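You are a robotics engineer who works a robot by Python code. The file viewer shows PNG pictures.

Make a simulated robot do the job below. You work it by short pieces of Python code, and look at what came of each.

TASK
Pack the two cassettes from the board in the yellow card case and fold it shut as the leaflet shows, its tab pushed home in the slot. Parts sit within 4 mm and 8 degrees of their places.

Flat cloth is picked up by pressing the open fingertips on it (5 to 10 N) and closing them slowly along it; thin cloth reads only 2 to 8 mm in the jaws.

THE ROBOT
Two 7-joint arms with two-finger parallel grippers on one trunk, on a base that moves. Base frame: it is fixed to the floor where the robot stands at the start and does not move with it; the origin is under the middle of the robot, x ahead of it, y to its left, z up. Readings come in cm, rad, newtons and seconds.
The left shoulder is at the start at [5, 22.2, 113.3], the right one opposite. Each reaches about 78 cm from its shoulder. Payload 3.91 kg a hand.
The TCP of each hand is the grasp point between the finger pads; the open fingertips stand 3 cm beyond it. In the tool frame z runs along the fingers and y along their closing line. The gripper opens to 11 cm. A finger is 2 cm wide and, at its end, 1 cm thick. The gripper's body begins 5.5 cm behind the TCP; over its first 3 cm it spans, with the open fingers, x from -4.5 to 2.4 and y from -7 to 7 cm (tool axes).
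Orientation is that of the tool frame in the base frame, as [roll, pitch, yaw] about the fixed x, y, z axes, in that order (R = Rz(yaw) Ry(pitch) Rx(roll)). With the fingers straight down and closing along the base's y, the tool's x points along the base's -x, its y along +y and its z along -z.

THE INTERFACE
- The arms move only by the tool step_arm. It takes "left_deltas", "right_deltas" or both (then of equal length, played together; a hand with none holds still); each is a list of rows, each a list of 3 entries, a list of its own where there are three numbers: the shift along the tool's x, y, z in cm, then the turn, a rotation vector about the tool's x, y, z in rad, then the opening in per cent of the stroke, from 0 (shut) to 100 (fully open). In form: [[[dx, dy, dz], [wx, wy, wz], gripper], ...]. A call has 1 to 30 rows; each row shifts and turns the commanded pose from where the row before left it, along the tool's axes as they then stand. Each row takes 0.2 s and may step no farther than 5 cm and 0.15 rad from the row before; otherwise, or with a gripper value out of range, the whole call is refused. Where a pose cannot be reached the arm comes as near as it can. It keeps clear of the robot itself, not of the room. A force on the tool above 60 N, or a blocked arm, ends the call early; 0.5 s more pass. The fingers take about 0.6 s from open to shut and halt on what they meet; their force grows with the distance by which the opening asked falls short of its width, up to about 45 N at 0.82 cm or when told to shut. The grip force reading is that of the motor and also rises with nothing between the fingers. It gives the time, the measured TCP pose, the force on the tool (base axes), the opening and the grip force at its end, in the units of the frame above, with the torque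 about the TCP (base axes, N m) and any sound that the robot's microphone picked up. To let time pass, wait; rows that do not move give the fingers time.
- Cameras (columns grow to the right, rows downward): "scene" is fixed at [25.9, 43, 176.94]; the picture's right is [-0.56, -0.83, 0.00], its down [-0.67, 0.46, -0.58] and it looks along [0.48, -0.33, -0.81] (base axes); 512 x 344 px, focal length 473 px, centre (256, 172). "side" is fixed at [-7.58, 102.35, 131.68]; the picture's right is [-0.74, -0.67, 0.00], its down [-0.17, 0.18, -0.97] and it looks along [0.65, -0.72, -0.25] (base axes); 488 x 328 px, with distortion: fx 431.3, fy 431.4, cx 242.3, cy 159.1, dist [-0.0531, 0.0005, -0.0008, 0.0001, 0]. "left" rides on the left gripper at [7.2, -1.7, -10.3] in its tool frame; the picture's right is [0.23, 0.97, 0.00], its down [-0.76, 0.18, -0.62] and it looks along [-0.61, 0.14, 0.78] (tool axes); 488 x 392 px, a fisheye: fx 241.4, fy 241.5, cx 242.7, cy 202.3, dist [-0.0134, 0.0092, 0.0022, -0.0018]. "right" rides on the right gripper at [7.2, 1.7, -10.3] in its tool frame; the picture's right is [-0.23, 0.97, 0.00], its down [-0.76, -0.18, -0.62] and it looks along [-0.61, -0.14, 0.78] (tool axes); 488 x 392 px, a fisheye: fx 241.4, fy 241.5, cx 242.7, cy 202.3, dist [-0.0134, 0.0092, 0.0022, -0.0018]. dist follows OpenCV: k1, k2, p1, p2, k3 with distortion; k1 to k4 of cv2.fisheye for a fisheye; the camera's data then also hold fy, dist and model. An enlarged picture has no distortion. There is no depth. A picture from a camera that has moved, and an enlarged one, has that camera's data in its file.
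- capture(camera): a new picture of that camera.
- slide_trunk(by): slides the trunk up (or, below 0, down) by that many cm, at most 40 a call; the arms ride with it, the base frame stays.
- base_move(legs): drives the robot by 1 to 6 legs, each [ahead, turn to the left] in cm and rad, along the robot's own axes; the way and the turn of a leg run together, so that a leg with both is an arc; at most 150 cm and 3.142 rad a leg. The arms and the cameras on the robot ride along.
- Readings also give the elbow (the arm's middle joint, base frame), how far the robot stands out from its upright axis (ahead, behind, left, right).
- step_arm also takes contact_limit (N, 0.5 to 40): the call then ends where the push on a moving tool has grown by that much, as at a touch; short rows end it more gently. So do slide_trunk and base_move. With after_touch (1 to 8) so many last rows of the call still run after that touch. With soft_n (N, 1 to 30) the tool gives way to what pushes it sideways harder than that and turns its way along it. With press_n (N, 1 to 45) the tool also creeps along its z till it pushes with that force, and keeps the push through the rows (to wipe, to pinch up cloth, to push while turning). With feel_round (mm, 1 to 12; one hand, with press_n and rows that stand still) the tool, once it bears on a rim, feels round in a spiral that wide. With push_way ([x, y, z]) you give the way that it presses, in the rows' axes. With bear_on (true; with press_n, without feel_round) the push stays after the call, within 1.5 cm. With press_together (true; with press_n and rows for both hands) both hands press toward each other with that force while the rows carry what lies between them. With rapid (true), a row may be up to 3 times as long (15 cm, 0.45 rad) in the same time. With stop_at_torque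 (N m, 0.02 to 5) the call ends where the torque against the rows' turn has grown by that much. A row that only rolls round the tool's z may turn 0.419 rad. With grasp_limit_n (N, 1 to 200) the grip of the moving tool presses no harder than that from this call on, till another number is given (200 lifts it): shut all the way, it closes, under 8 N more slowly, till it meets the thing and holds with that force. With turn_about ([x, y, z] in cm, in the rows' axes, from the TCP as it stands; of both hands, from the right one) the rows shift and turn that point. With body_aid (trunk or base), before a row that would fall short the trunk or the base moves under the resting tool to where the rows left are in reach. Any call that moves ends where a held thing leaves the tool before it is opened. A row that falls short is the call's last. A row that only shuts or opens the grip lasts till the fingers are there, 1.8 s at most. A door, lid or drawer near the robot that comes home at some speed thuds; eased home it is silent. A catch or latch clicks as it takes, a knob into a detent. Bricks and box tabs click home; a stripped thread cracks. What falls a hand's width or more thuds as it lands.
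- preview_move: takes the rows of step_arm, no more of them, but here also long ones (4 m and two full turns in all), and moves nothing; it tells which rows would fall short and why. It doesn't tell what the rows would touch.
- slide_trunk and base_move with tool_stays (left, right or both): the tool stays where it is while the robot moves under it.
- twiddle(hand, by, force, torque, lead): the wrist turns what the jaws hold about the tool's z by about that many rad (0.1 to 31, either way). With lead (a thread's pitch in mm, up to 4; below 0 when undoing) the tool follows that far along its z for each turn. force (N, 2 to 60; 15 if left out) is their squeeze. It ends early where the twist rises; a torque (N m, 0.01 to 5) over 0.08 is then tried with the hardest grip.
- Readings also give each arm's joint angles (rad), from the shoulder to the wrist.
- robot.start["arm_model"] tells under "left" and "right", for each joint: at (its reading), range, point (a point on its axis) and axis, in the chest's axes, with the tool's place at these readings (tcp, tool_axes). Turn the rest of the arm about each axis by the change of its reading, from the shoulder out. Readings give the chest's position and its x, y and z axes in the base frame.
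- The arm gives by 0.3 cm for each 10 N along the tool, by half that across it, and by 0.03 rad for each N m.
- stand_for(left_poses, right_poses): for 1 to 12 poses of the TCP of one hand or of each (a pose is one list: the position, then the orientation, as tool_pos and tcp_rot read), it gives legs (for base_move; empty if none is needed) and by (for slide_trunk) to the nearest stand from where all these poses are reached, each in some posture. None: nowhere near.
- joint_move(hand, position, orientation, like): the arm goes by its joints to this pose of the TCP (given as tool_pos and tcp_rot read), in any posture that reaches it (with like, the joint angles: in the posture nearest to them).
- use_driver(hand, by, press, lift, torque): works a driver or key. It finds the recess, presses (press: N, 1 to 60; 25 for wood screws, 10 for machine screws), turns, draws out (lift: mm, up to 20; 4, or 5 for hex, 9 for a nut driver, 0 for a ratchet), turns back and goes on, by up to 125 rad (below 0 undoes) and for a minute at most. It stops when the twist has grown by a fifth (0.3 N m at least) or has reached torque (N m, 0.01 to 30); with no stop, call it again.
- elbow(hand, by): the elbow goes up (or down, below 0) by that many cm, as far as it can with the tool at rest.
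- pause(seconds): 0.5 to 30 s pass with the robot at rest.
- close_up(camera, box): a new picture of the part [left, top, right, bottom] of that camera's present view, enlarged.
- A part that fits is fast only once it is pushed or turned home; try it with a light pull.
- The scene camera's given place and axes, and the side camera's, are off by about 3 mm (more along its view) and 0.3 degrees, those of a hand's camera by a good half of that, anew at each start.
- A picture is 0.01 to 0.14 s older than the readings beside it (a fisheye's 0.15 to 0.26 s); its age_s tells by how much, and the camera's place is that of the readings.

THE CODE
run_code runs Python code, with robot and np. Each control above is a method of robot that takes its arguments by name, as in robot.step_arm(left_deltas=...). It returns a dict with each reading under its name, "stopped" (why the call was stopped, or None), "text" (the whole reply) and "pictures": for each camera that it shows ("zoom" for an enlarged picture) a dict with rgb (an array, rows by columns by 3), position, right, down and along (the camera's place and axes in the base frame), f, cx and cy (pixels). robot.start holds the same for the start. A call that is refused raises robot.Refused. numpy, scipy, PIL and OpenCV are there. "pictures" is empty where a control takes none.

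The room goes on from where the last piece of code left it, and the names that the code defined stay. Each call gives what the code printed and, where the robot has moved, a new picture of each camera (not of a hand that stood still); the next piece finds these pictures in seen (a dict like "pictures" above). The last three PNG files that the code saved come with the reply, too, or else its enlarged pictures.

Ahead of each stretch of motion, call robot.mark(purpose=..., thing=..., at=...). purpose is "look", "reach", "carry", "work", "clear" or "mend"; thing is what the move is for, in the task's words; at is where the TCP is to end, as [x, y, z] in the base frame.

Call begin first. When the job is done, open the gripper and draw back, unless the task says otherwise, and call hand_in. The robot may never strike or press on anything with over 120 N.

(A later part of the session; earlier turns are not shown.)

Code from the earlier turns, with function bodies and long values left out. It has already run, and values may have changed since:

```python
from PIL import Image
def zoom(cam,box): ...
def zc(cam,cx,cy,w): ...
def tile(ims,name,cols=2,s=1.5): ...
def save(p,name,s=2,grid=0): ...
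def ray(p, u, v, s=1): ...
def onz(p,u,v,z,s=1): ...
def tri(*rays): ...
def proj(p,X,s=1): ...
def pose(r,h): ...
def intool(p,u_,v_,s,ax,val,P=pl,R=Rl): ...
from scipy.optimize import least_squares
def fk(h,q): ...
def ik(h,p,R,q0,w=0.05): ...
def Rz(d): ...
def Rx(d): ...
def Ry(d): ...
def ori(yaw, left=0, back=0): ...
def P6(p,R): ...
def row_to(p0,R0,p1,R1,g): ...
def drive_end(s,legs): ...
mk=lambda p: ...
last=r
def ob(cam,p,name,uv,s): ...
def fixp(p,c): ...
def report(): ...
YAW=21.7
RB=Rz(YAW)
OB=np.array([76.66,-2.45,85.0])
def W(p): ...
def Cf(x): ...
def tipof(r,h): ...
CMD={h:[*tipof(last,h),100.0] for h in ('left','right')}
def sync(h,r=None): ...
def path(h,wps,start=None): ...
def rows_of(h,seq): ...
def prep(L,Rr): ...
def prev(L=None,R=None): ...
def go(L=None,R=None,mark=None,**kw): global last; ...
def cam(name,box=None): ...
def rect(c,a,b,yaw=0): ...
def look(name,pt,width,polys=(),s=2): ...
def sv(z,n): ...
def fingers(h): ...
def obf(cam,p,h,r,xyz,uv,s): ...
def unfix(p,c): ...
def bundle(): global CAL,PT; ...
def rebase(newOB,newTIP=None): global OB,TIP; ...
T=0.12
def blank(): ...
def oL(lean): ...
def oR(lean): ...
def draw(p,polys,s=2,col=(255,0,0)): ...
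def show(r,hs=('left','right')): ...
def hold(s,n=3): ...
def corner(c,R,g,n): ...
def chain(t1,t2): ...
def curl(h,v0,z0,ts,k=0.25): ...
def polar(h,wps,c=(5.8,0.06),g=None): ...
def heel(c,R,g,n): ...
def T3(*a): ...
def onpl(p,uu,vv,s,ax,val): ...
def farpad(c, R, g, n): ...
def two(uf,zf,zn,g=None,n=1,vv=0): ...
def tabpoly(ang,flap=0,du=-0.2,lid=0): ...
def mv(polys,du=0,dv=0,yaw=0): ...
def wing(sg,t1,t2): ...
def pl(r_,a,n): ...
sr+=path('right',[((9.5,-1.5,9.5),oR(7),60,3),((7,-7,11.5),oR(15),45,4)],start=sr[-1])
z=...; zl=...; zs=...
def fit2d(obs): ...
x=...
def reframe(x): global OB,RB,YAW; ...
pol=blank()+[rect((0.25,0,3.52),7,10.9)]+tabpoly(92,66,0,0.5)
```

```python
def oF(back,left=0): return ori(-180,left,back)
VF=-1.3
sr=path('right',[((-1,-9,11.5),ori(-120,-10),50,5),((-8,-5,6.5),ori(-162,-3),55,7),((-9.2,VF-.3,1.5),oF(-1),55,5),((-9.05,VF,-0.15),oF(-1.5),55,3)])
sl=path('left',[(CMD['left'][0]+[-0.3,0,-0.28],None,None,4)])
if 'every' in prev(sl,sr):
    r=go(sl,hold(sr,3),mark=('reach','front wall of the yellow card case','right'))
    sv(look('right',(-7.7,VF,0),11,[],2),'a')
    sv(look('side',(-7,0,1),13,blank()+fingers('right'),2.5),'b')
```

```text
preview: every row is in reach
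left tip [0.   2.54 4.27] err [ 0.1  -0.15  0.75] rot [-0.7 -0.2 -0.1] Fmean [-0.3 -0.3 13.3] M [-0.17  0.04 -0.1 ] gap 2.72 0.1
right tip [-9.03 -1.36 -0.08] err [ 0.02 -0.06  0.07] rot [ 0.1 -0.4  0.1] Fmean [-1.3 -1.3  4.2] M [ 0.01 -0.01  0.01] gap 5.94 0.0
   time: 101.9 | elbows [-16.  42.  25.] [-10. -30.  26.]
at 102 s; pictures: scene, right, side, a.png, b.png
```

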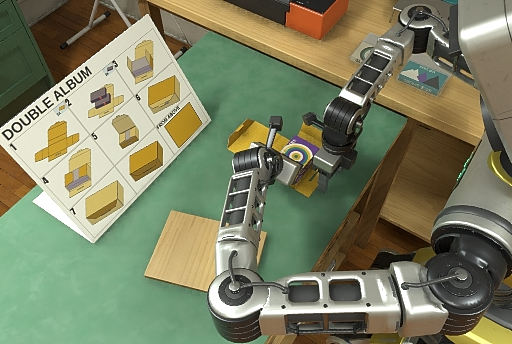

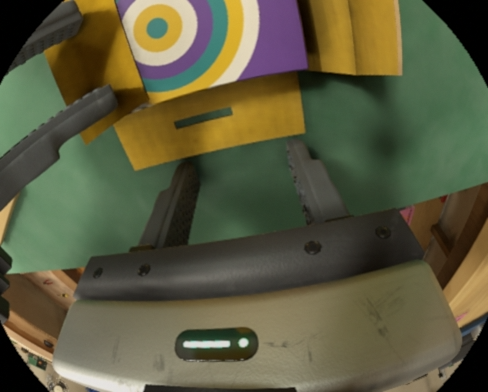

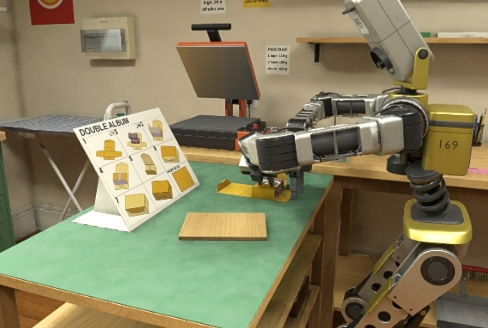

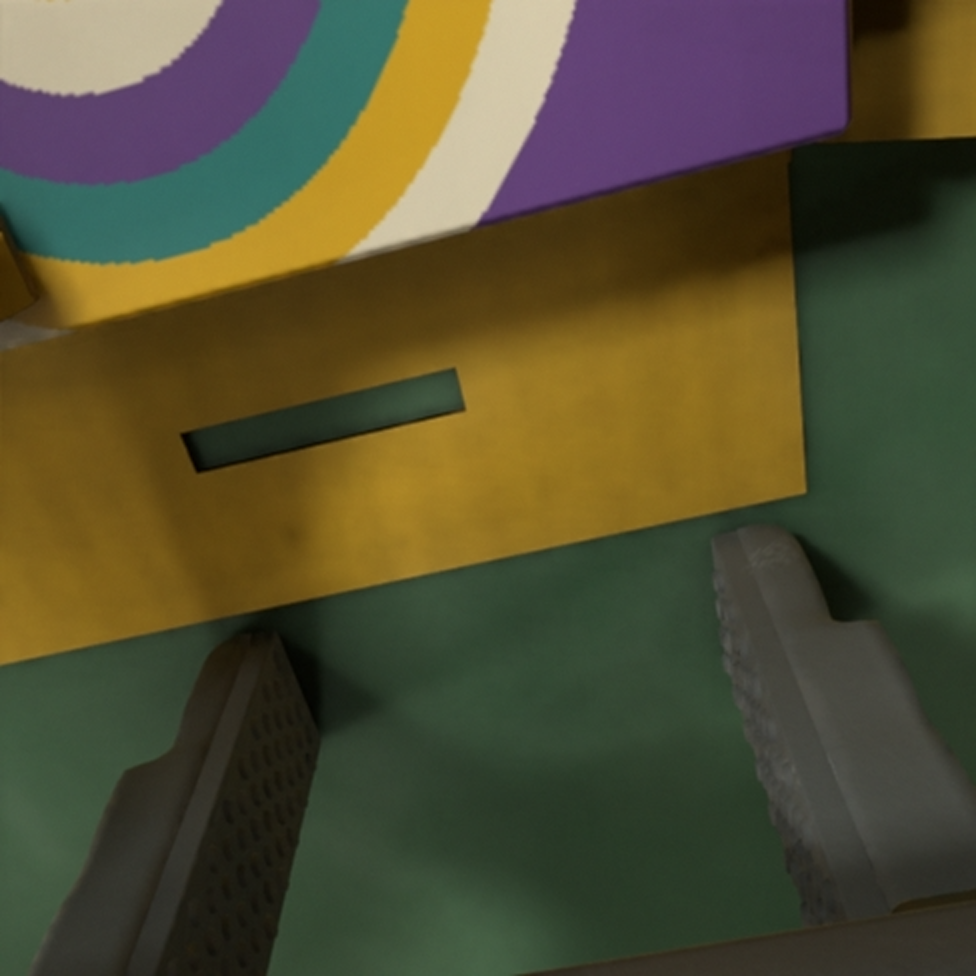

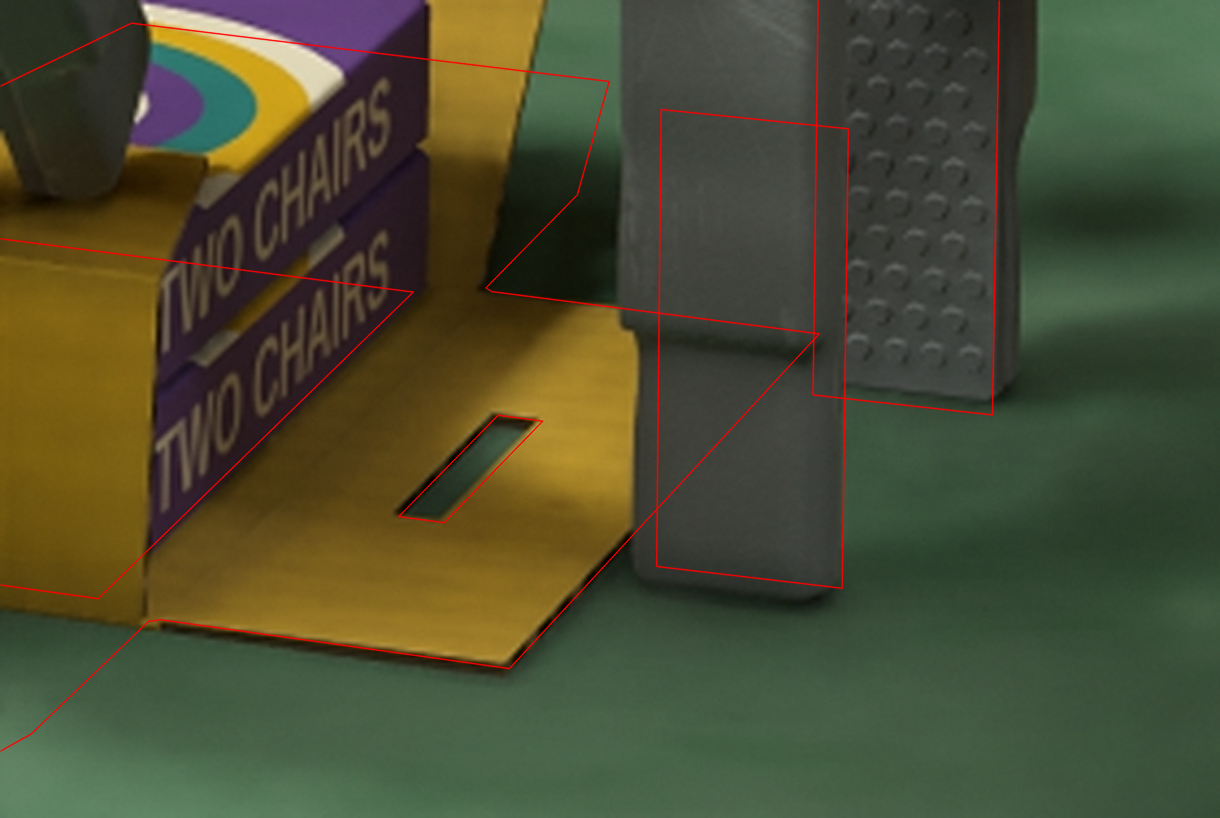

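```python
sr=path('right',[((-8.5,VF,-0.08),None,None,3)])
r=go(None,hold(sr,3),mark=('work','front wall of the yellow card case'))
sv(look('right',(-7.7,VF,0),11,[],1.5),'a')
```

```text
left tip [0.01 2.57 4.28] err [ 0.11 -0.13  0.76] rot [-0.7 -0.3  0.1] Fmean [ 1.5 -1.1 13. ] M [-0.18 -0.01  0.01] gap 2.72 0.1
right tip [-8.55 -1.29 -0.04] err [-0.05  0.01  0.04] rot [0.1 0.2 0.2] Fmean [-6.2 -1.6  4.7] M [-0.01  0.13 -0.05] gap 5.94 0.3
   time: 103.2 | elbows [-16.  42.  25.] [-10. -30.  26.]
at 103 s; pictures: scene, right, side, a.png
```

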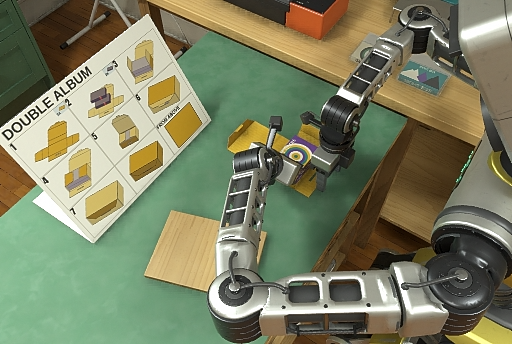

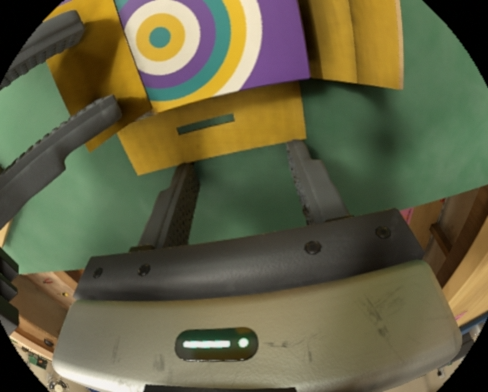

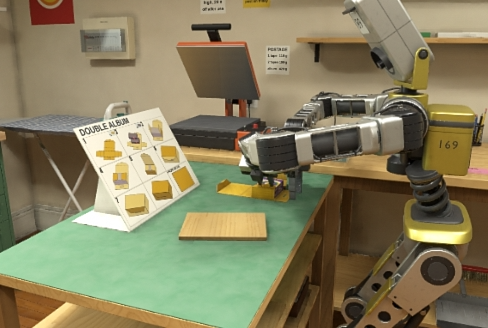

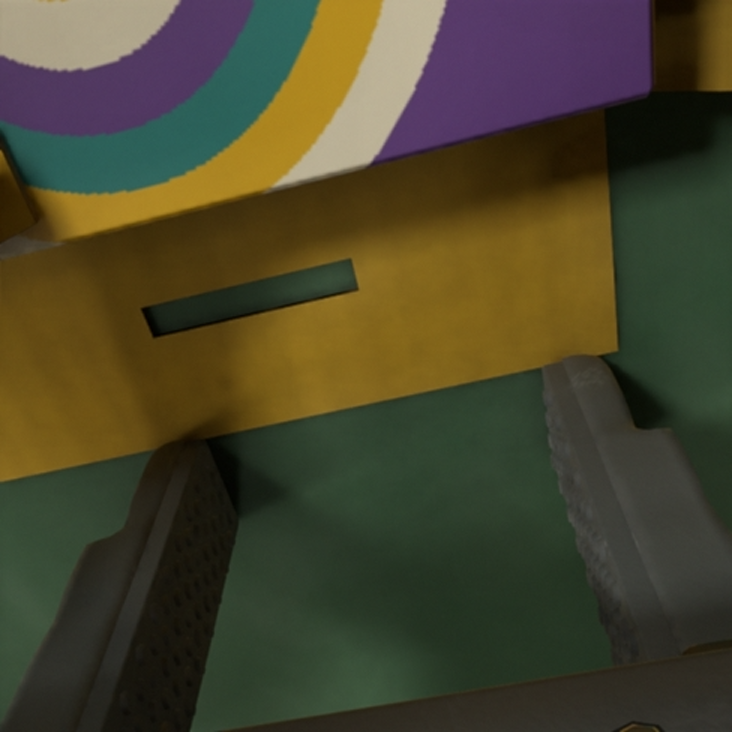

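```python
def fw(a,r_,lean,g=None,n=1,vv=None,c=(-3.93,0.0)):
    return corner((c[0]-r_*np.cos(np.radians(a)),VF if vv is None else vv,c[1]+r_*np.sin(np.radians(a))),oF(lean),g,n)
sr=[fw(a,3.47,-1.5+0.12*max(0,a-8),55)[:3] for a in (0,3,7,12,18,25,32,39,46,53)]
if 'every' in prev(None,sr):
    r=go(None,sr,mark=('work','front wall of the yellow card case'))
    sv(look('right',(-6,VF,2),13,[],1.5),'a')
    sv(look('side',(-6,0,2),13,[],2.5),'b')
```

```text
preview: every row is in reach
left tip [0.09 2.65 4.36] err [ 0.19 -0.04  0.84] rot [-0.7 -0.4  0.3] F [ 0.8 -0.2 14.3] M [-0.19  0.06  0.08] gap 2.72 0.1
right tip [-6.88 -1.31  2.65] err [ 0.13 -0.01 -0.06] rot [0.4 0.1 0. ] F [ 0.3 -0.2  0.2] M [-0.    0.02  0.  ] gap 5.93 0.1
   time: 106.1 | elbows [-16.  42.  25.] [-10. -30.  28.]
at 106 s; pictures: scene, right, side, a.png, b.png
```

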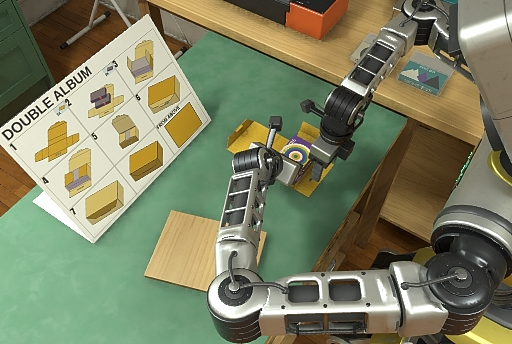

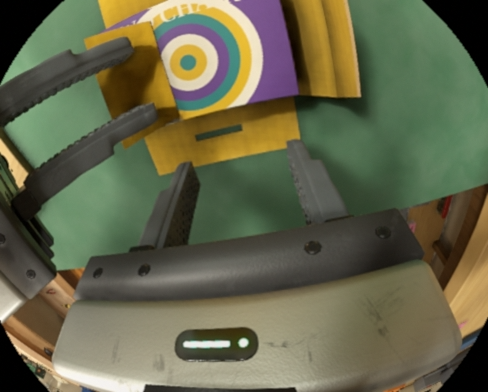

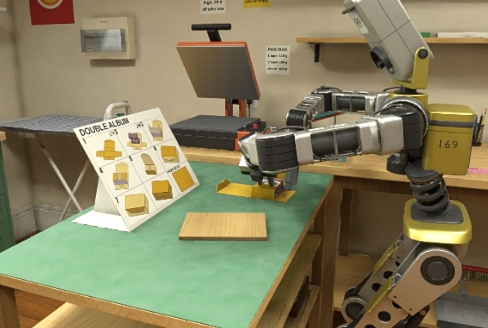

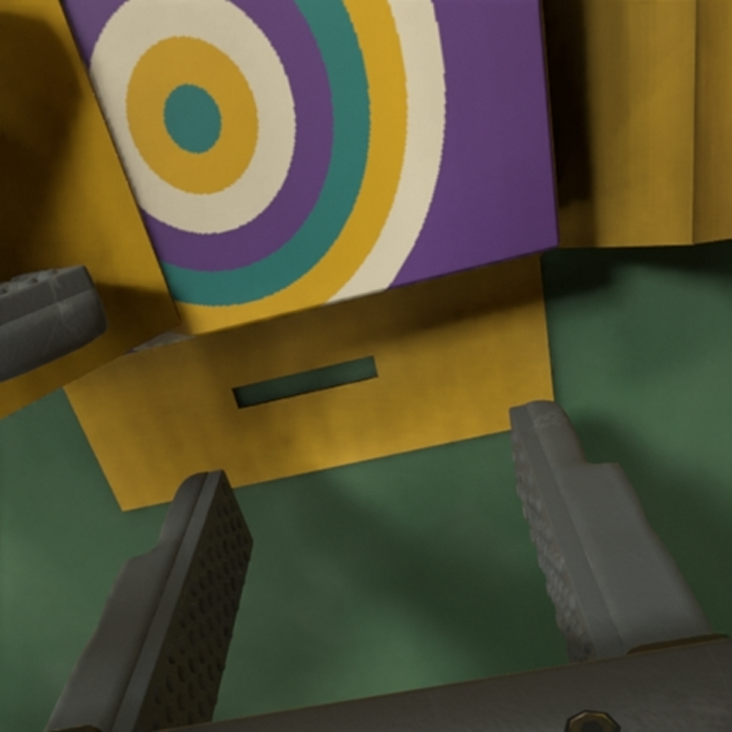

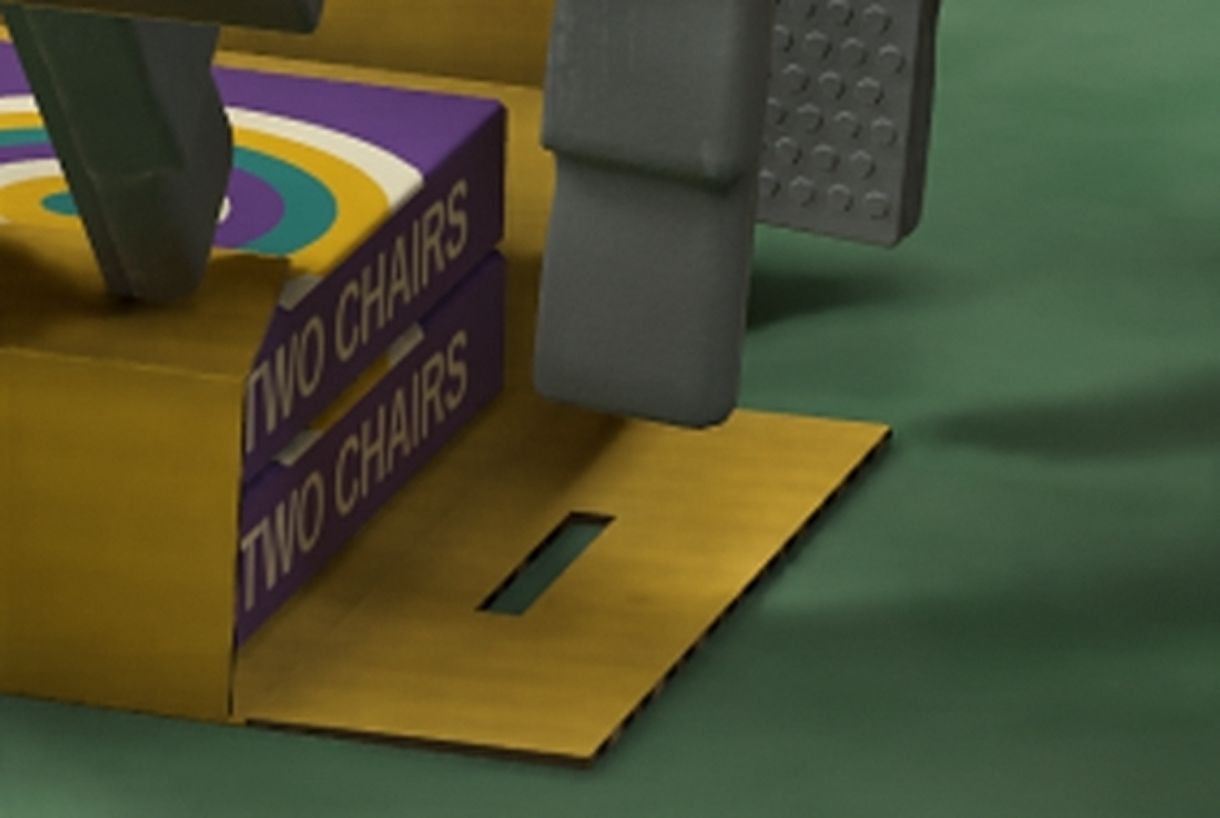

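```python
print(last['right_joint angles'],last.get("right joints allow a turn about the tool's z of"))
def nearpad(c,R,g,n):
    y=R[:,1] if R[0,1]>0 else -R[:,1]
    return (np.array(c,float)+y*g*0.055,R,g,n)
for yaw,vv in ((-270,-1),(-270,0.5),(-90,-4.5),(-90,-3)):
    R=ori(yaw,0,2.8)
    sr=path('right',[((-8,vv,3),ori((yaw-180)/2,0,3),40,6),nearpad((-8.2,vv,2),R,24,7),nearpad((-7.7,vv,0),R,24,3),nearpad((-6.8,vv,2.3),R,24,3)])
    print(yaw,vv);prev(None,sr)
```

```text
[1.56, 0.419, -1.681, 1.967, -1.689, 1.464, 1.588] [1.396, -4.538]
-270 -1
preview: every row is in reach
-270 0.5
preview: every row is in reach
-90 -4.5
preview: every row is in reach
-90 -3
preview: every row is in reach
at 106 s; pictures: scene, side
```

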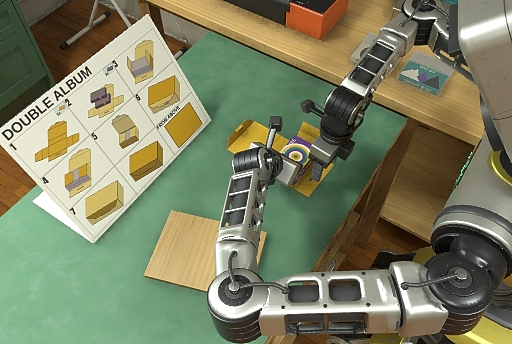

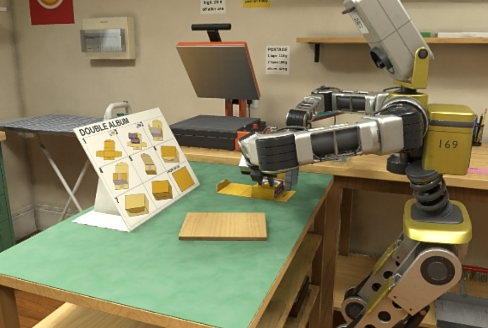

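```python
RN=ori(-270,0,3.0);VN=-0.5;GN=24
sr=path('right',[((-7.3,-1.0,2.6),ori(-222,0,3),40,6),nearpad((-8.15,VN,1.2),RN,GN,7),nearpad((-7.95,VN,-0.04),RN,GN,3)])
if 'every' in prev(None,sr):
    r=go(None,hold(sr,3),mark=('mend','front wall of the yellow card case'))
    print(r['right_joint angles'])
    sv(look('right',(-7,VN,0),8,blank(),1.5),'a')
    sv(look('side',(-7,0,1),9,blank()+fingers('right'),2.5),'b')
```

```text
preview: every row is in reach
Traceback (most recent call last):
  File "code60", line 5, in <module>
    r=go(None,hold(sr,3),mark=('mend','front wall of the yellow card case'))
  File "code15", line 44, in go
    r=robot.step_arm(**{h+'_deltas':rows_of(h,s) for h,s in seqs.items()},**kw);last=r
Refused: row 9 steps farther than a row can; nothing moved
at 106 s; pictures: scene, side
```

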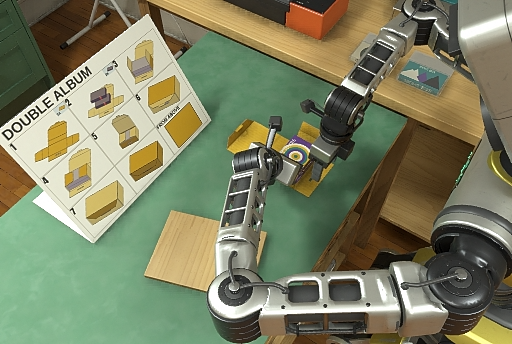

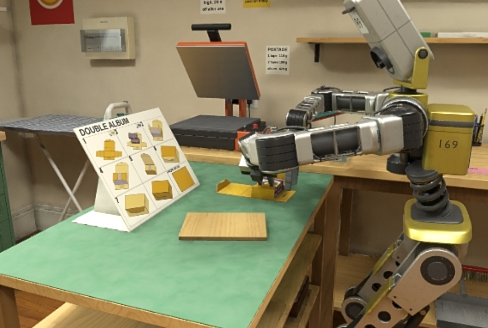

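```python
sr=path('right',[((-7.3,-1.0,2.6),ori(-225,0,3),38,6),nearpad((-8.15,VN,1.2),RN,GN,8),nearpad((-7.95,VN,-0.04),RN,GN,3)])
print(max(np.linalg.norm(x[1]) for x in rows_of('right',sr)))
if 'every' in prev(None,sr):
    r=go(None,hold(sr,3),mark=('mend','front wall of the yellow card case'))
    print(r['right_joint angles'])
    sv(look('right',(-7,VN,0),8,blank(),1.5),'a')
    sv(look('side',(-7,0,1),9,blank()+fingers('right'),2.5),'b')
```

```text
0.14317721326641059
preview: every row is in reach
left tip [0.07 2.65 4.36] err [ 0.17 -0.04  0.84] rot [-0.8 -0.3  0.1] Fmean [ 0.7 -0.7 13.2] M [-0.23  0.02  0.03] gap 2.72 0.1
right tip [-6.39 -0.45  0.1 ] err [0.25 0.05 0.07] rot [ 0.1  0.1 -0.2] Fmean [0.9 1.3 2. ] M [ 0.02  0.03 -0.02] gap 2.82 0.1
   time: 110.2 | elbows [-16.  42.  25.] [-13. -28.  14.]
[1.03, 0.328, -1.203, 1.899, -2.07, 1.871, 2.997]
at 110 s; pictures: scene, right, side, a.png, b.png
```

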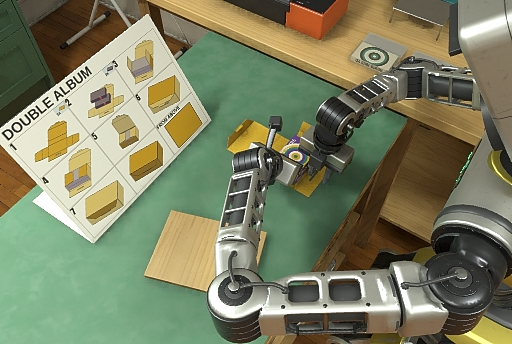

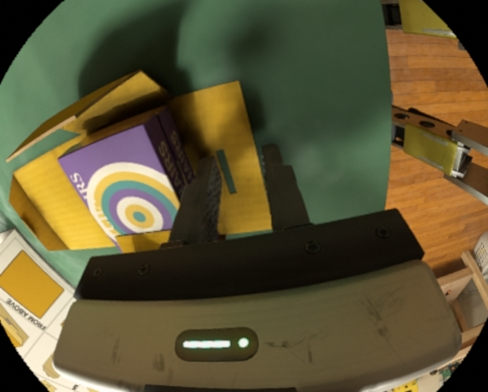

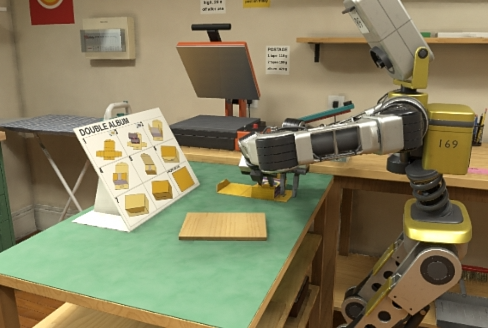

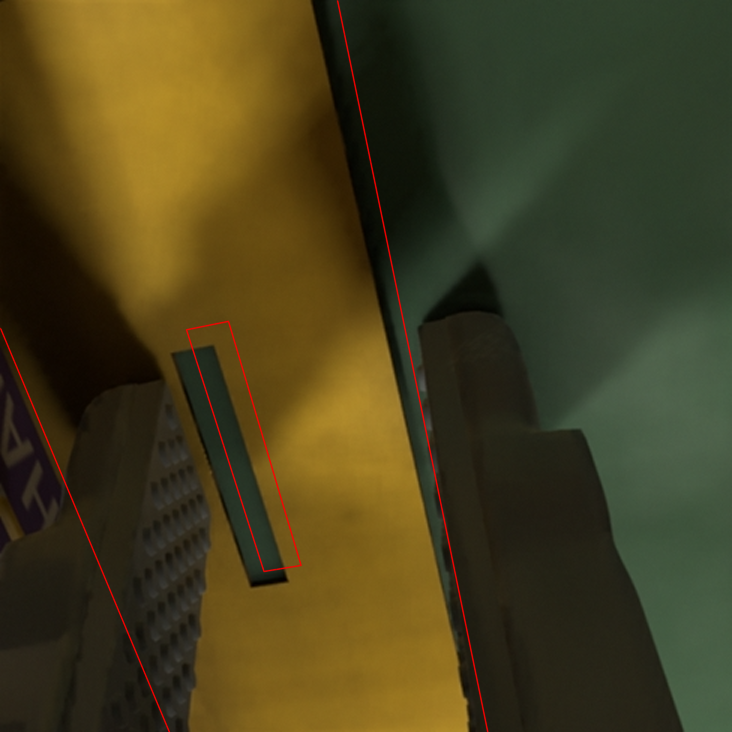

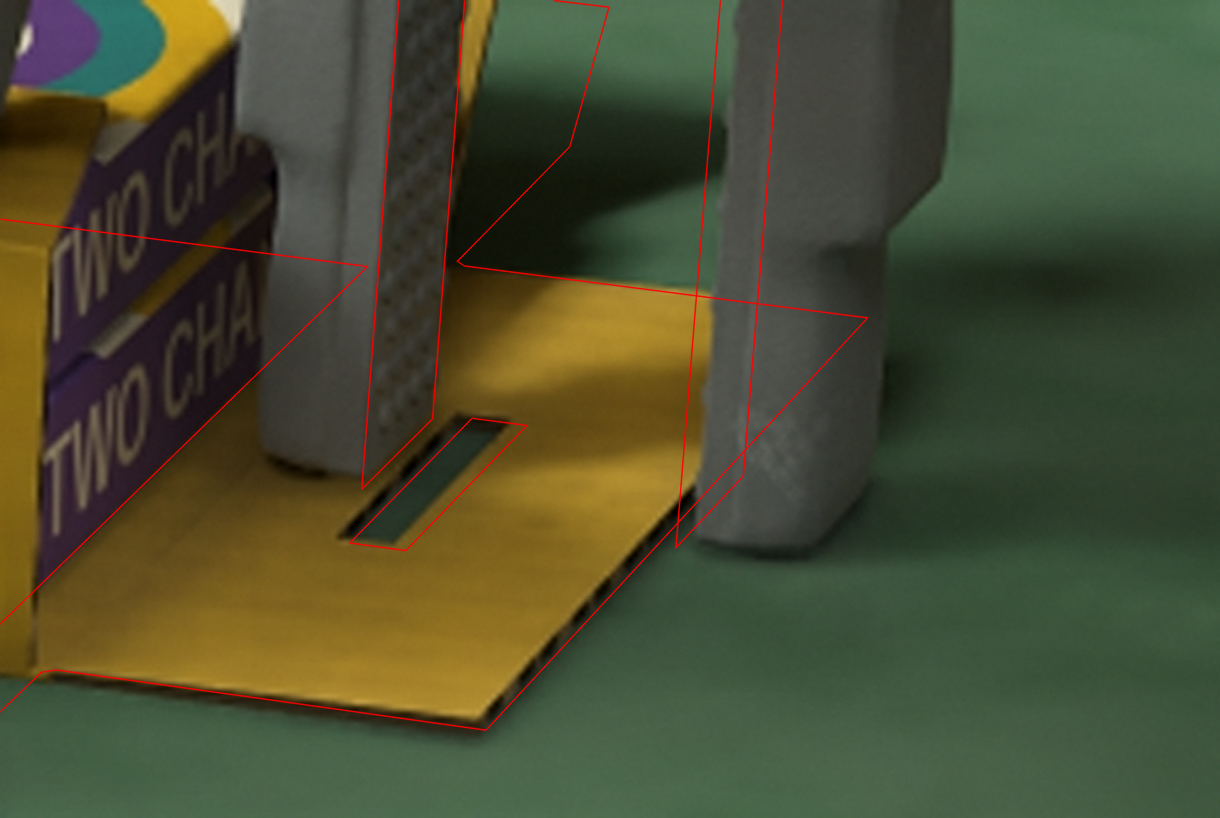

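```python
RN=Rz(0.6)@ori(-270,0,3.0)
sr=path('right',[nearpad((-7.32,VN,-0.06),RN,GN,3)])
r=go(None,hold(sr,3),mark=('work','front wall of the yellow card case'))
sv(look('right',(-7,VN,0),6,[],1.5),'a')
```

```text
left tip [0.09 2.65 4.37] err [ 0.19 -0.04  0.85] rot [-0.8 -0.3  0.2] Fmean [ 1.6 -0.6 13.1] M [-0.19  0.01  0.04] gap 2.72 0.1
right tip [-6.19 -0.49  0.07] err [-0.18  0.    0.06] rot [0.3 0.4 0. ] Fmean [-5.  -0.5  2.3] M [-0.07  0.17  0.02] gap 2.65 3.1
   time: 111.5 | elbows [-16.  42.  25.] [-13. -27.  14.]
at 112 s; pictures: scene, side, a.png
```

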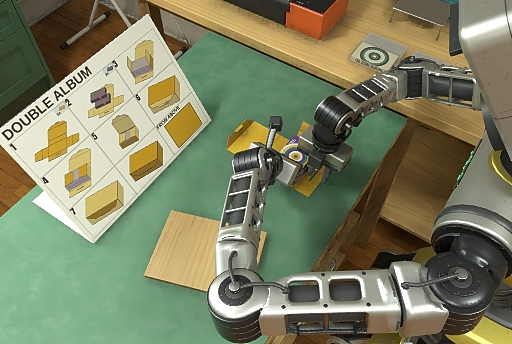

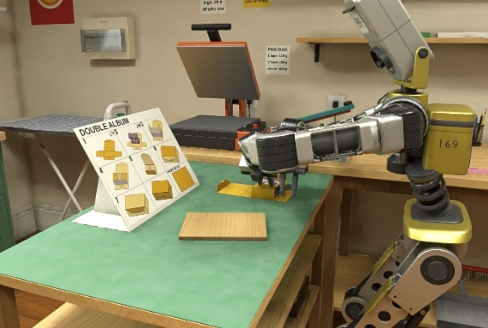

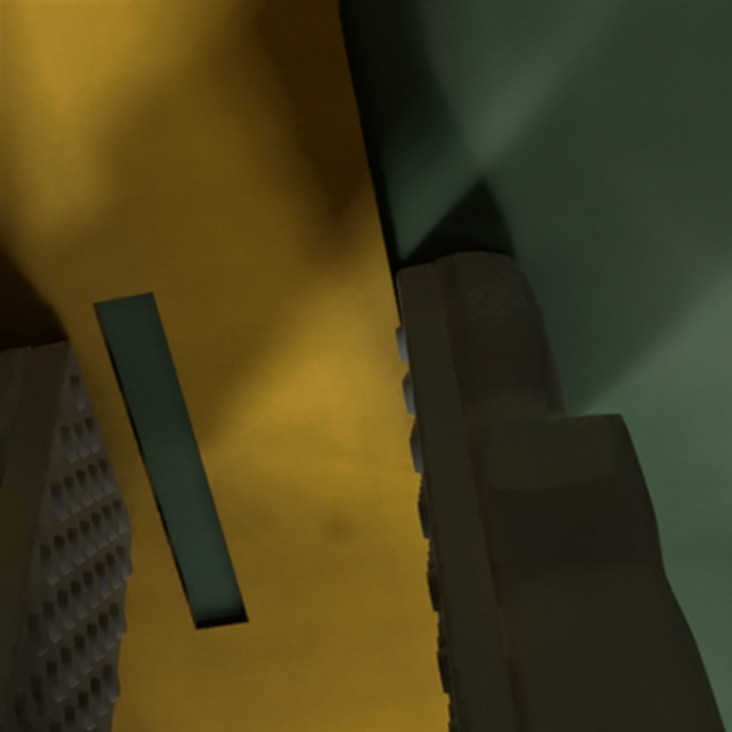

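```python
def fwn(a,r_): return nearpad((-3.8-r_*np.cos(np.radians(a)),VN,0.0+r_*np.sin(np.radians(a))),Rz(0.6)@ori(-270,0,3.0+0.2*max(a,0)),GN,1)[:3]
sr=[fwn(a,3.4) for a in (-1,2,6,11,16,21,26,31,36)]
if 'every' in prev(None,sr):
    r=go(None,hold(sr,2),mark=('work','front wall of the yellow card case'))
    sv(look('right',(-6,VN,1.5),9,[],1.5),'a')
    sv(look('side',(-6,0,2),12,[],2.5),'b')
```

```text
preview: every row is in reach
left tip [0.18 2.66 4.27] err [ 0.28 -0.03  0.74] rot [-0.5 -0.4  0.4] Fmean [ 2.1 -0.1 13.3] M [-0.2   0.03  0.13] gap 2.72 0.1
right tip [-5.27 -0.49  2.17] err [-0.02 -0.   -0.06] rot [-0.1  0.4  0.2] Fmean [-4.4  0.1  1.4] M [-0.02  0.15 -0.02] gap 2.63 1.8
   time: 113.8 | elbows [-16.  42.  25.] [-12. -28.  15.]
at 114 s; pictures: scene, right, side, a.png, b.png
```

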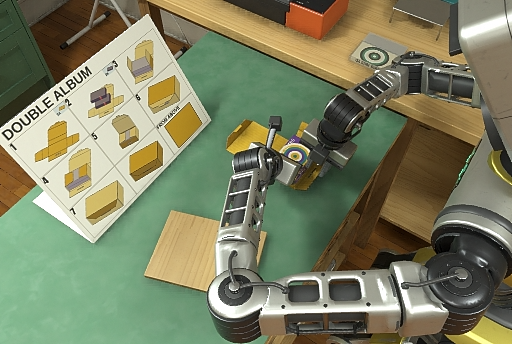

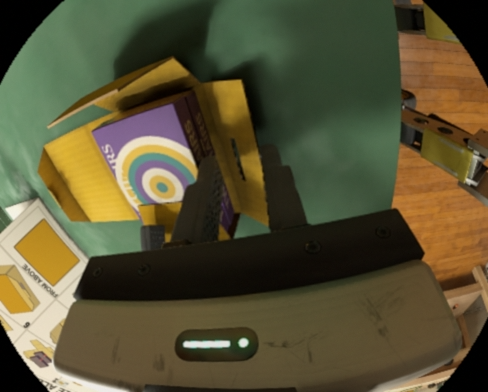

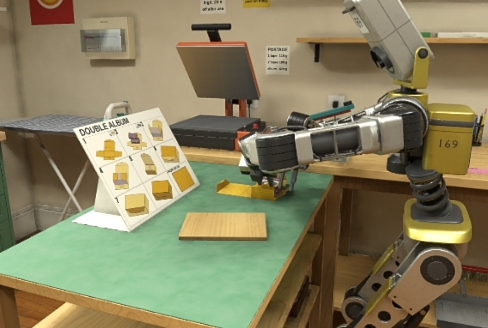

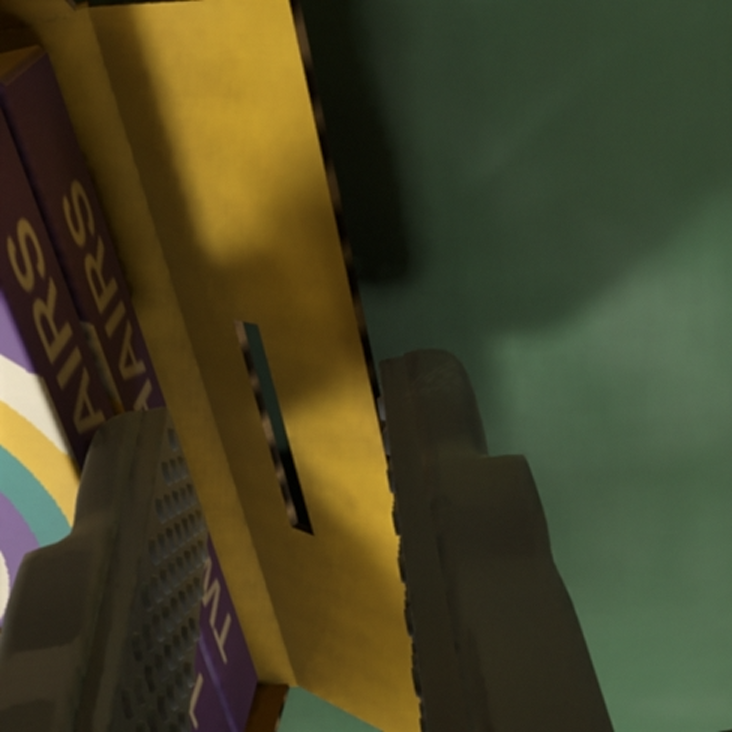

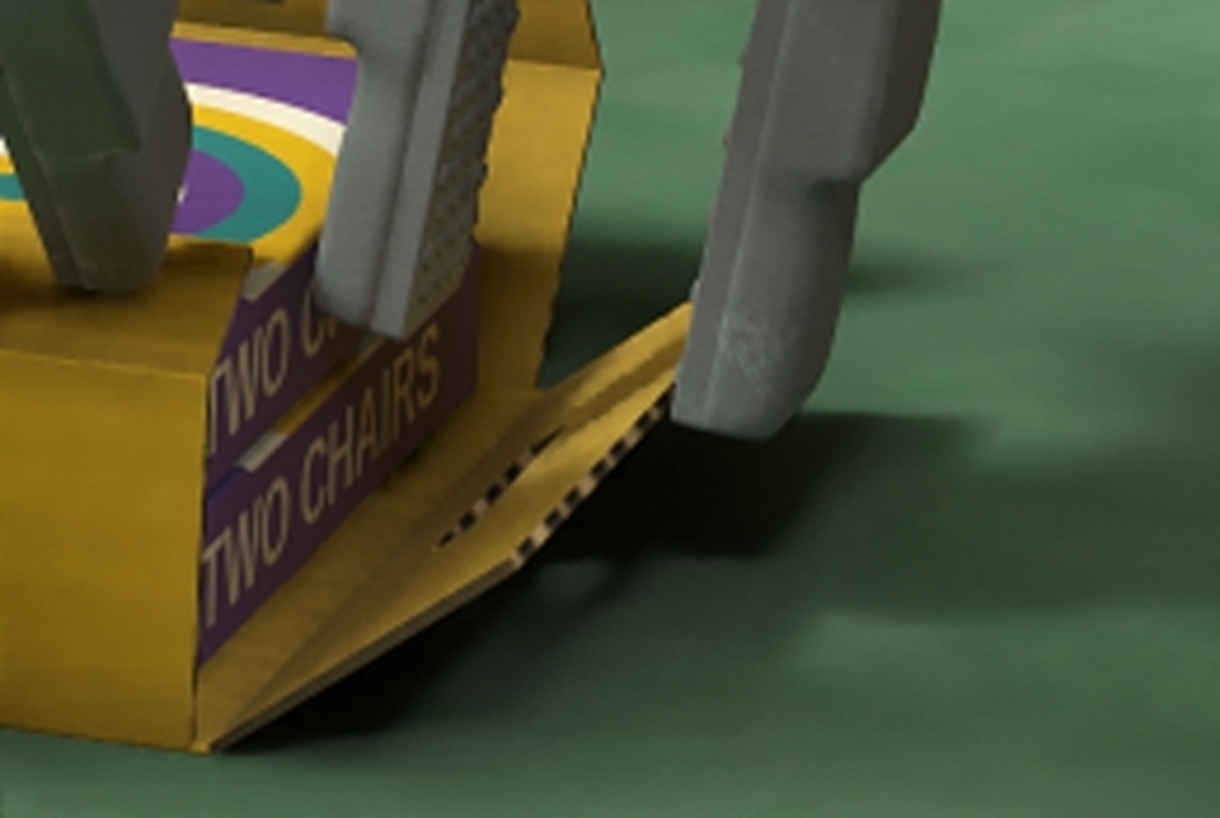

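```python
VF=-1.0
sr=path('right',[((-7.0,-0.5,2.5),ori(-262,0,9),24,3),((-9.3,-0.8,2.2),ori(-222,0,5),30,6),((-9.2,VF,0.6),Rz(1)@oF(2),50,7),((-8.95,VF,0.1),Rz(1)@oF(2),50,2)])
print(max(np.linalg.norm(x[1]) for x in rows_of('right',sr)))
if 'every' in prev(None,sr):
    r=go(None,sr,mark=('reach','front wall of the yellow card case'))
    def fwall(a):
        d=np.array([-np.cos(np.radians(a)),0,np.sin(np.radians(a))]);p0=np.array([-3.95,0,.06]);y=np.array([0,1.,0])
        return [[p0+5.7*y,p0+5.7*y+3.74*d,p0-5.7*y+3.74*d,p0-5.7*y],[p0+1.75*y+1.3*d,p0+1.75*y+1.8*d,p0-1.75*y+1.8*d,p0-1.75*y+1.3*d]]
    zs=look('side',(-3,0,2),17,mv(fwall(12),0.25,0,1),2.5);sv(zs,'b')
    zl=look('left',(0,-1,2),18,mv(fwall(12)+[rect((0.25,0,3.52),7,10.9)]+blank(),0.25,0,1),2);sv(zl,'a')
```

```text
0.1423650635352896
preview: every row is in reach
left tip [0.16 2.65 4.27] err [ 0.26 -0.04  0.74] rot [-0.5 -0.3  0.3] F [ 1.6  0.2 12.1] M [-0.17 -0.03  0.08] gap 2.72 0.1
right tip [-8.78 -0.95  0.11] err [0.17 0.05 0.01] rot [-0.  -0.2  0.1] F [-1.1 -0.9  0.2] M [-0.04 -0.01  0.  ] gap 5.48 0.0
   time: 117.7 | elbows [-16.  41.  25.] [-11. -30.  20.]
at 118 s; pictures: scene, right, side, b.png, a.png
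```

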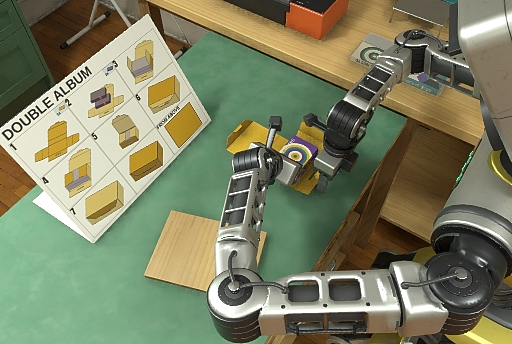

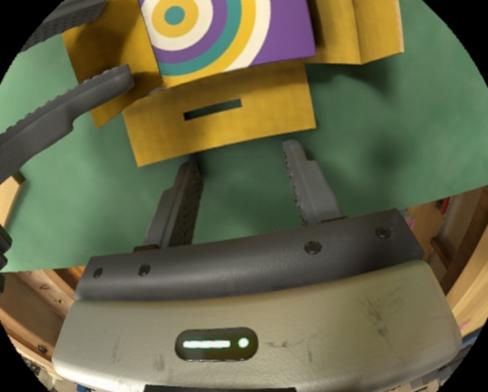

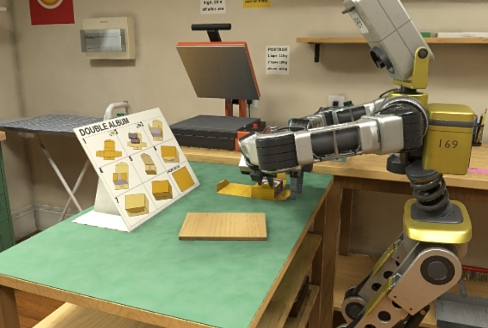

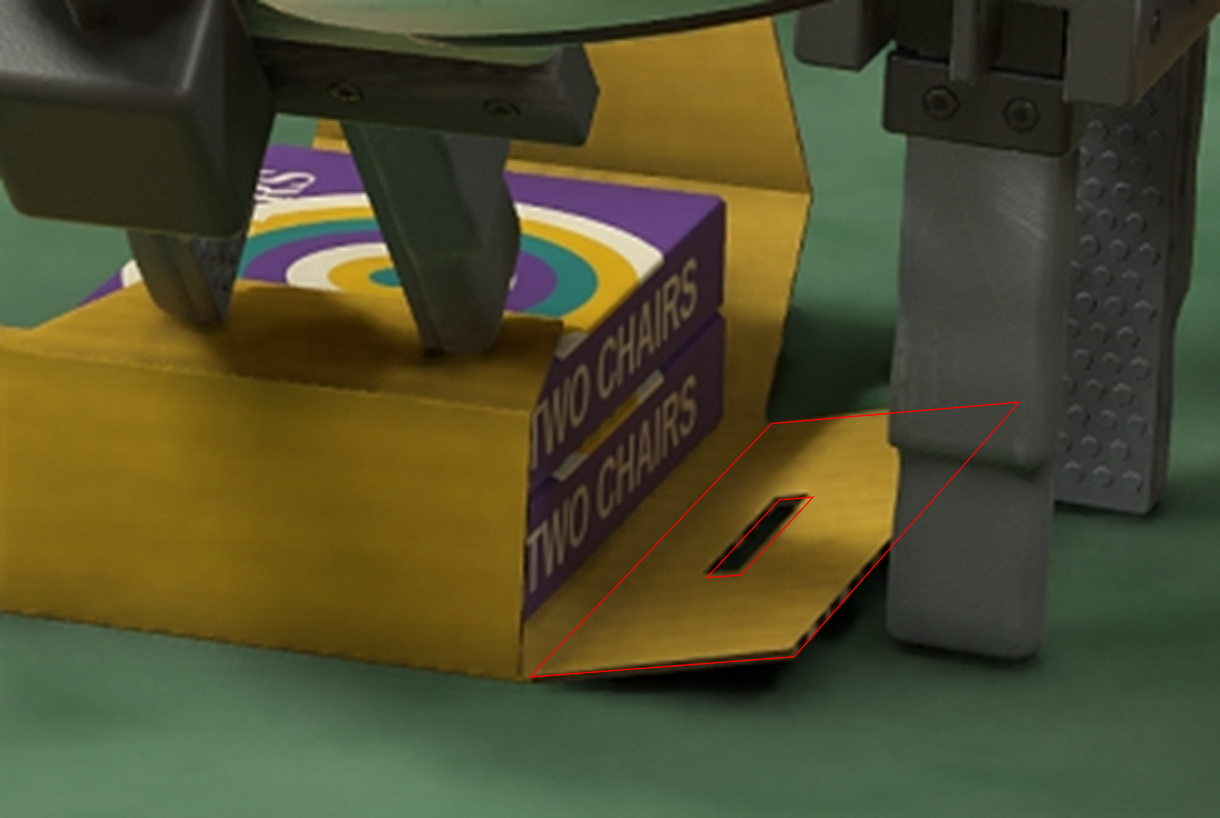

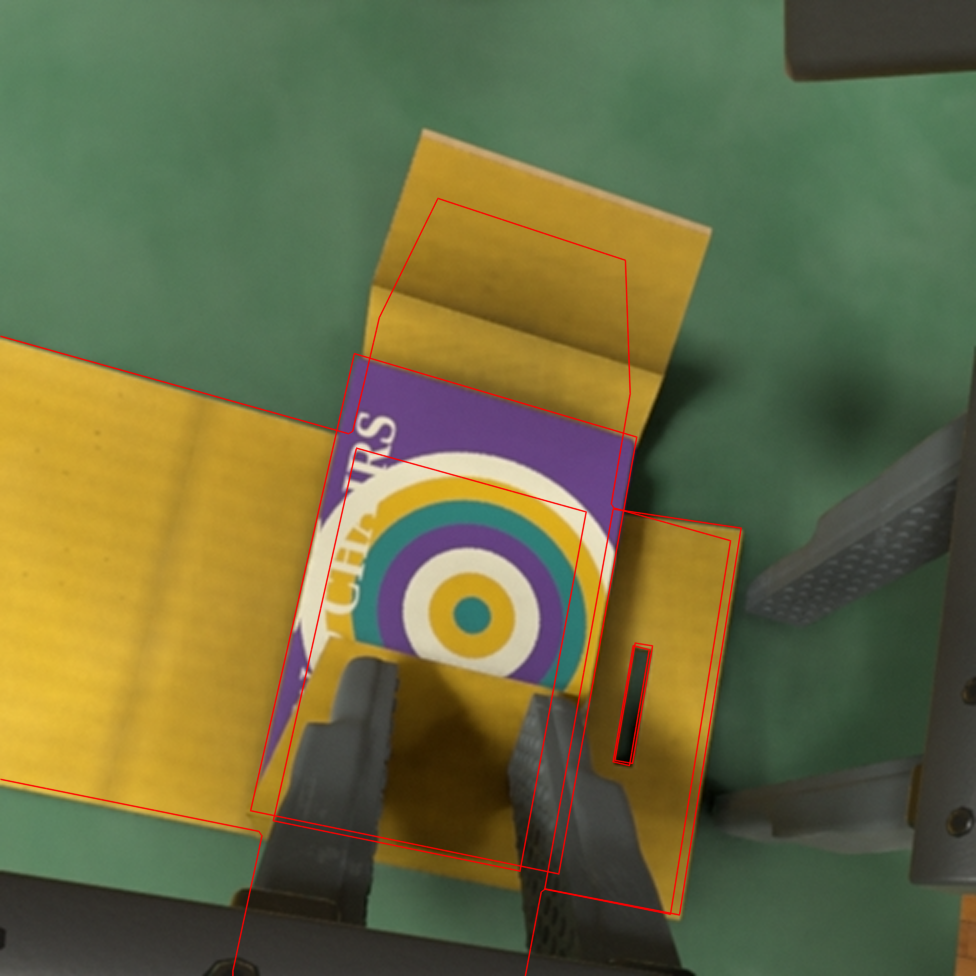

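```python
reframe([0.27,0.03,1.0])
def fwe(a,r_,lean,off,n):
    R=oF(lean);e=np.array([-3.95-r_*np.cos(np.radians(a)),VF,0.03+r_*np.sin(np.radians(a))])
    return corner(e+off*R[:,2],R,None,n)
sr=path('right',[fwe(12,3.62,2,.63,2),fwe(22,3.58,8,.63,2),fwe(38,3.58,17,.66,2),fwe(60,3.62,28,.75,3),fw(76,2.85,31,n=2,c=(-4.02,0)),fw(91,2.8,33,n=2,c=(-4.02,0))])
if 'every' in prev(None,sr):
    r=go(None,hold(sr,5),mark=('work','front wall of the yellow card case'))
    zs=look('side',(-3,0,2),17,fwall(90),2.5);sv(zs,'b')
    zr=look('right',(-2,0,2),17,fwall(90),2);sv(zr,'a')
```

```text
preview: every row is in reach
left tip [-0.05  2.62  4.27] err [ 0.27 -0.05  0.74] rot [-0.5 -0.4  0.4] Fmean [ 2.5 -0.4 12.9] M [-0.17 -0.    0.14] gap 2.72 0.1
right tip [-4.77 -1.01  2.26] err [ 0.04 -0.01  0.01] rot [0.2 0.1 0.1] Fmean [-3.7 -0.3  0. ] M [-0.    0.09 -0.04] gap 5.48 0.1
   time: 121.4 | elbows [-16.  42.  25.] [-11. -30.  21.]
at 121 s; pictures: scene, right, side, b.png, a.png
```

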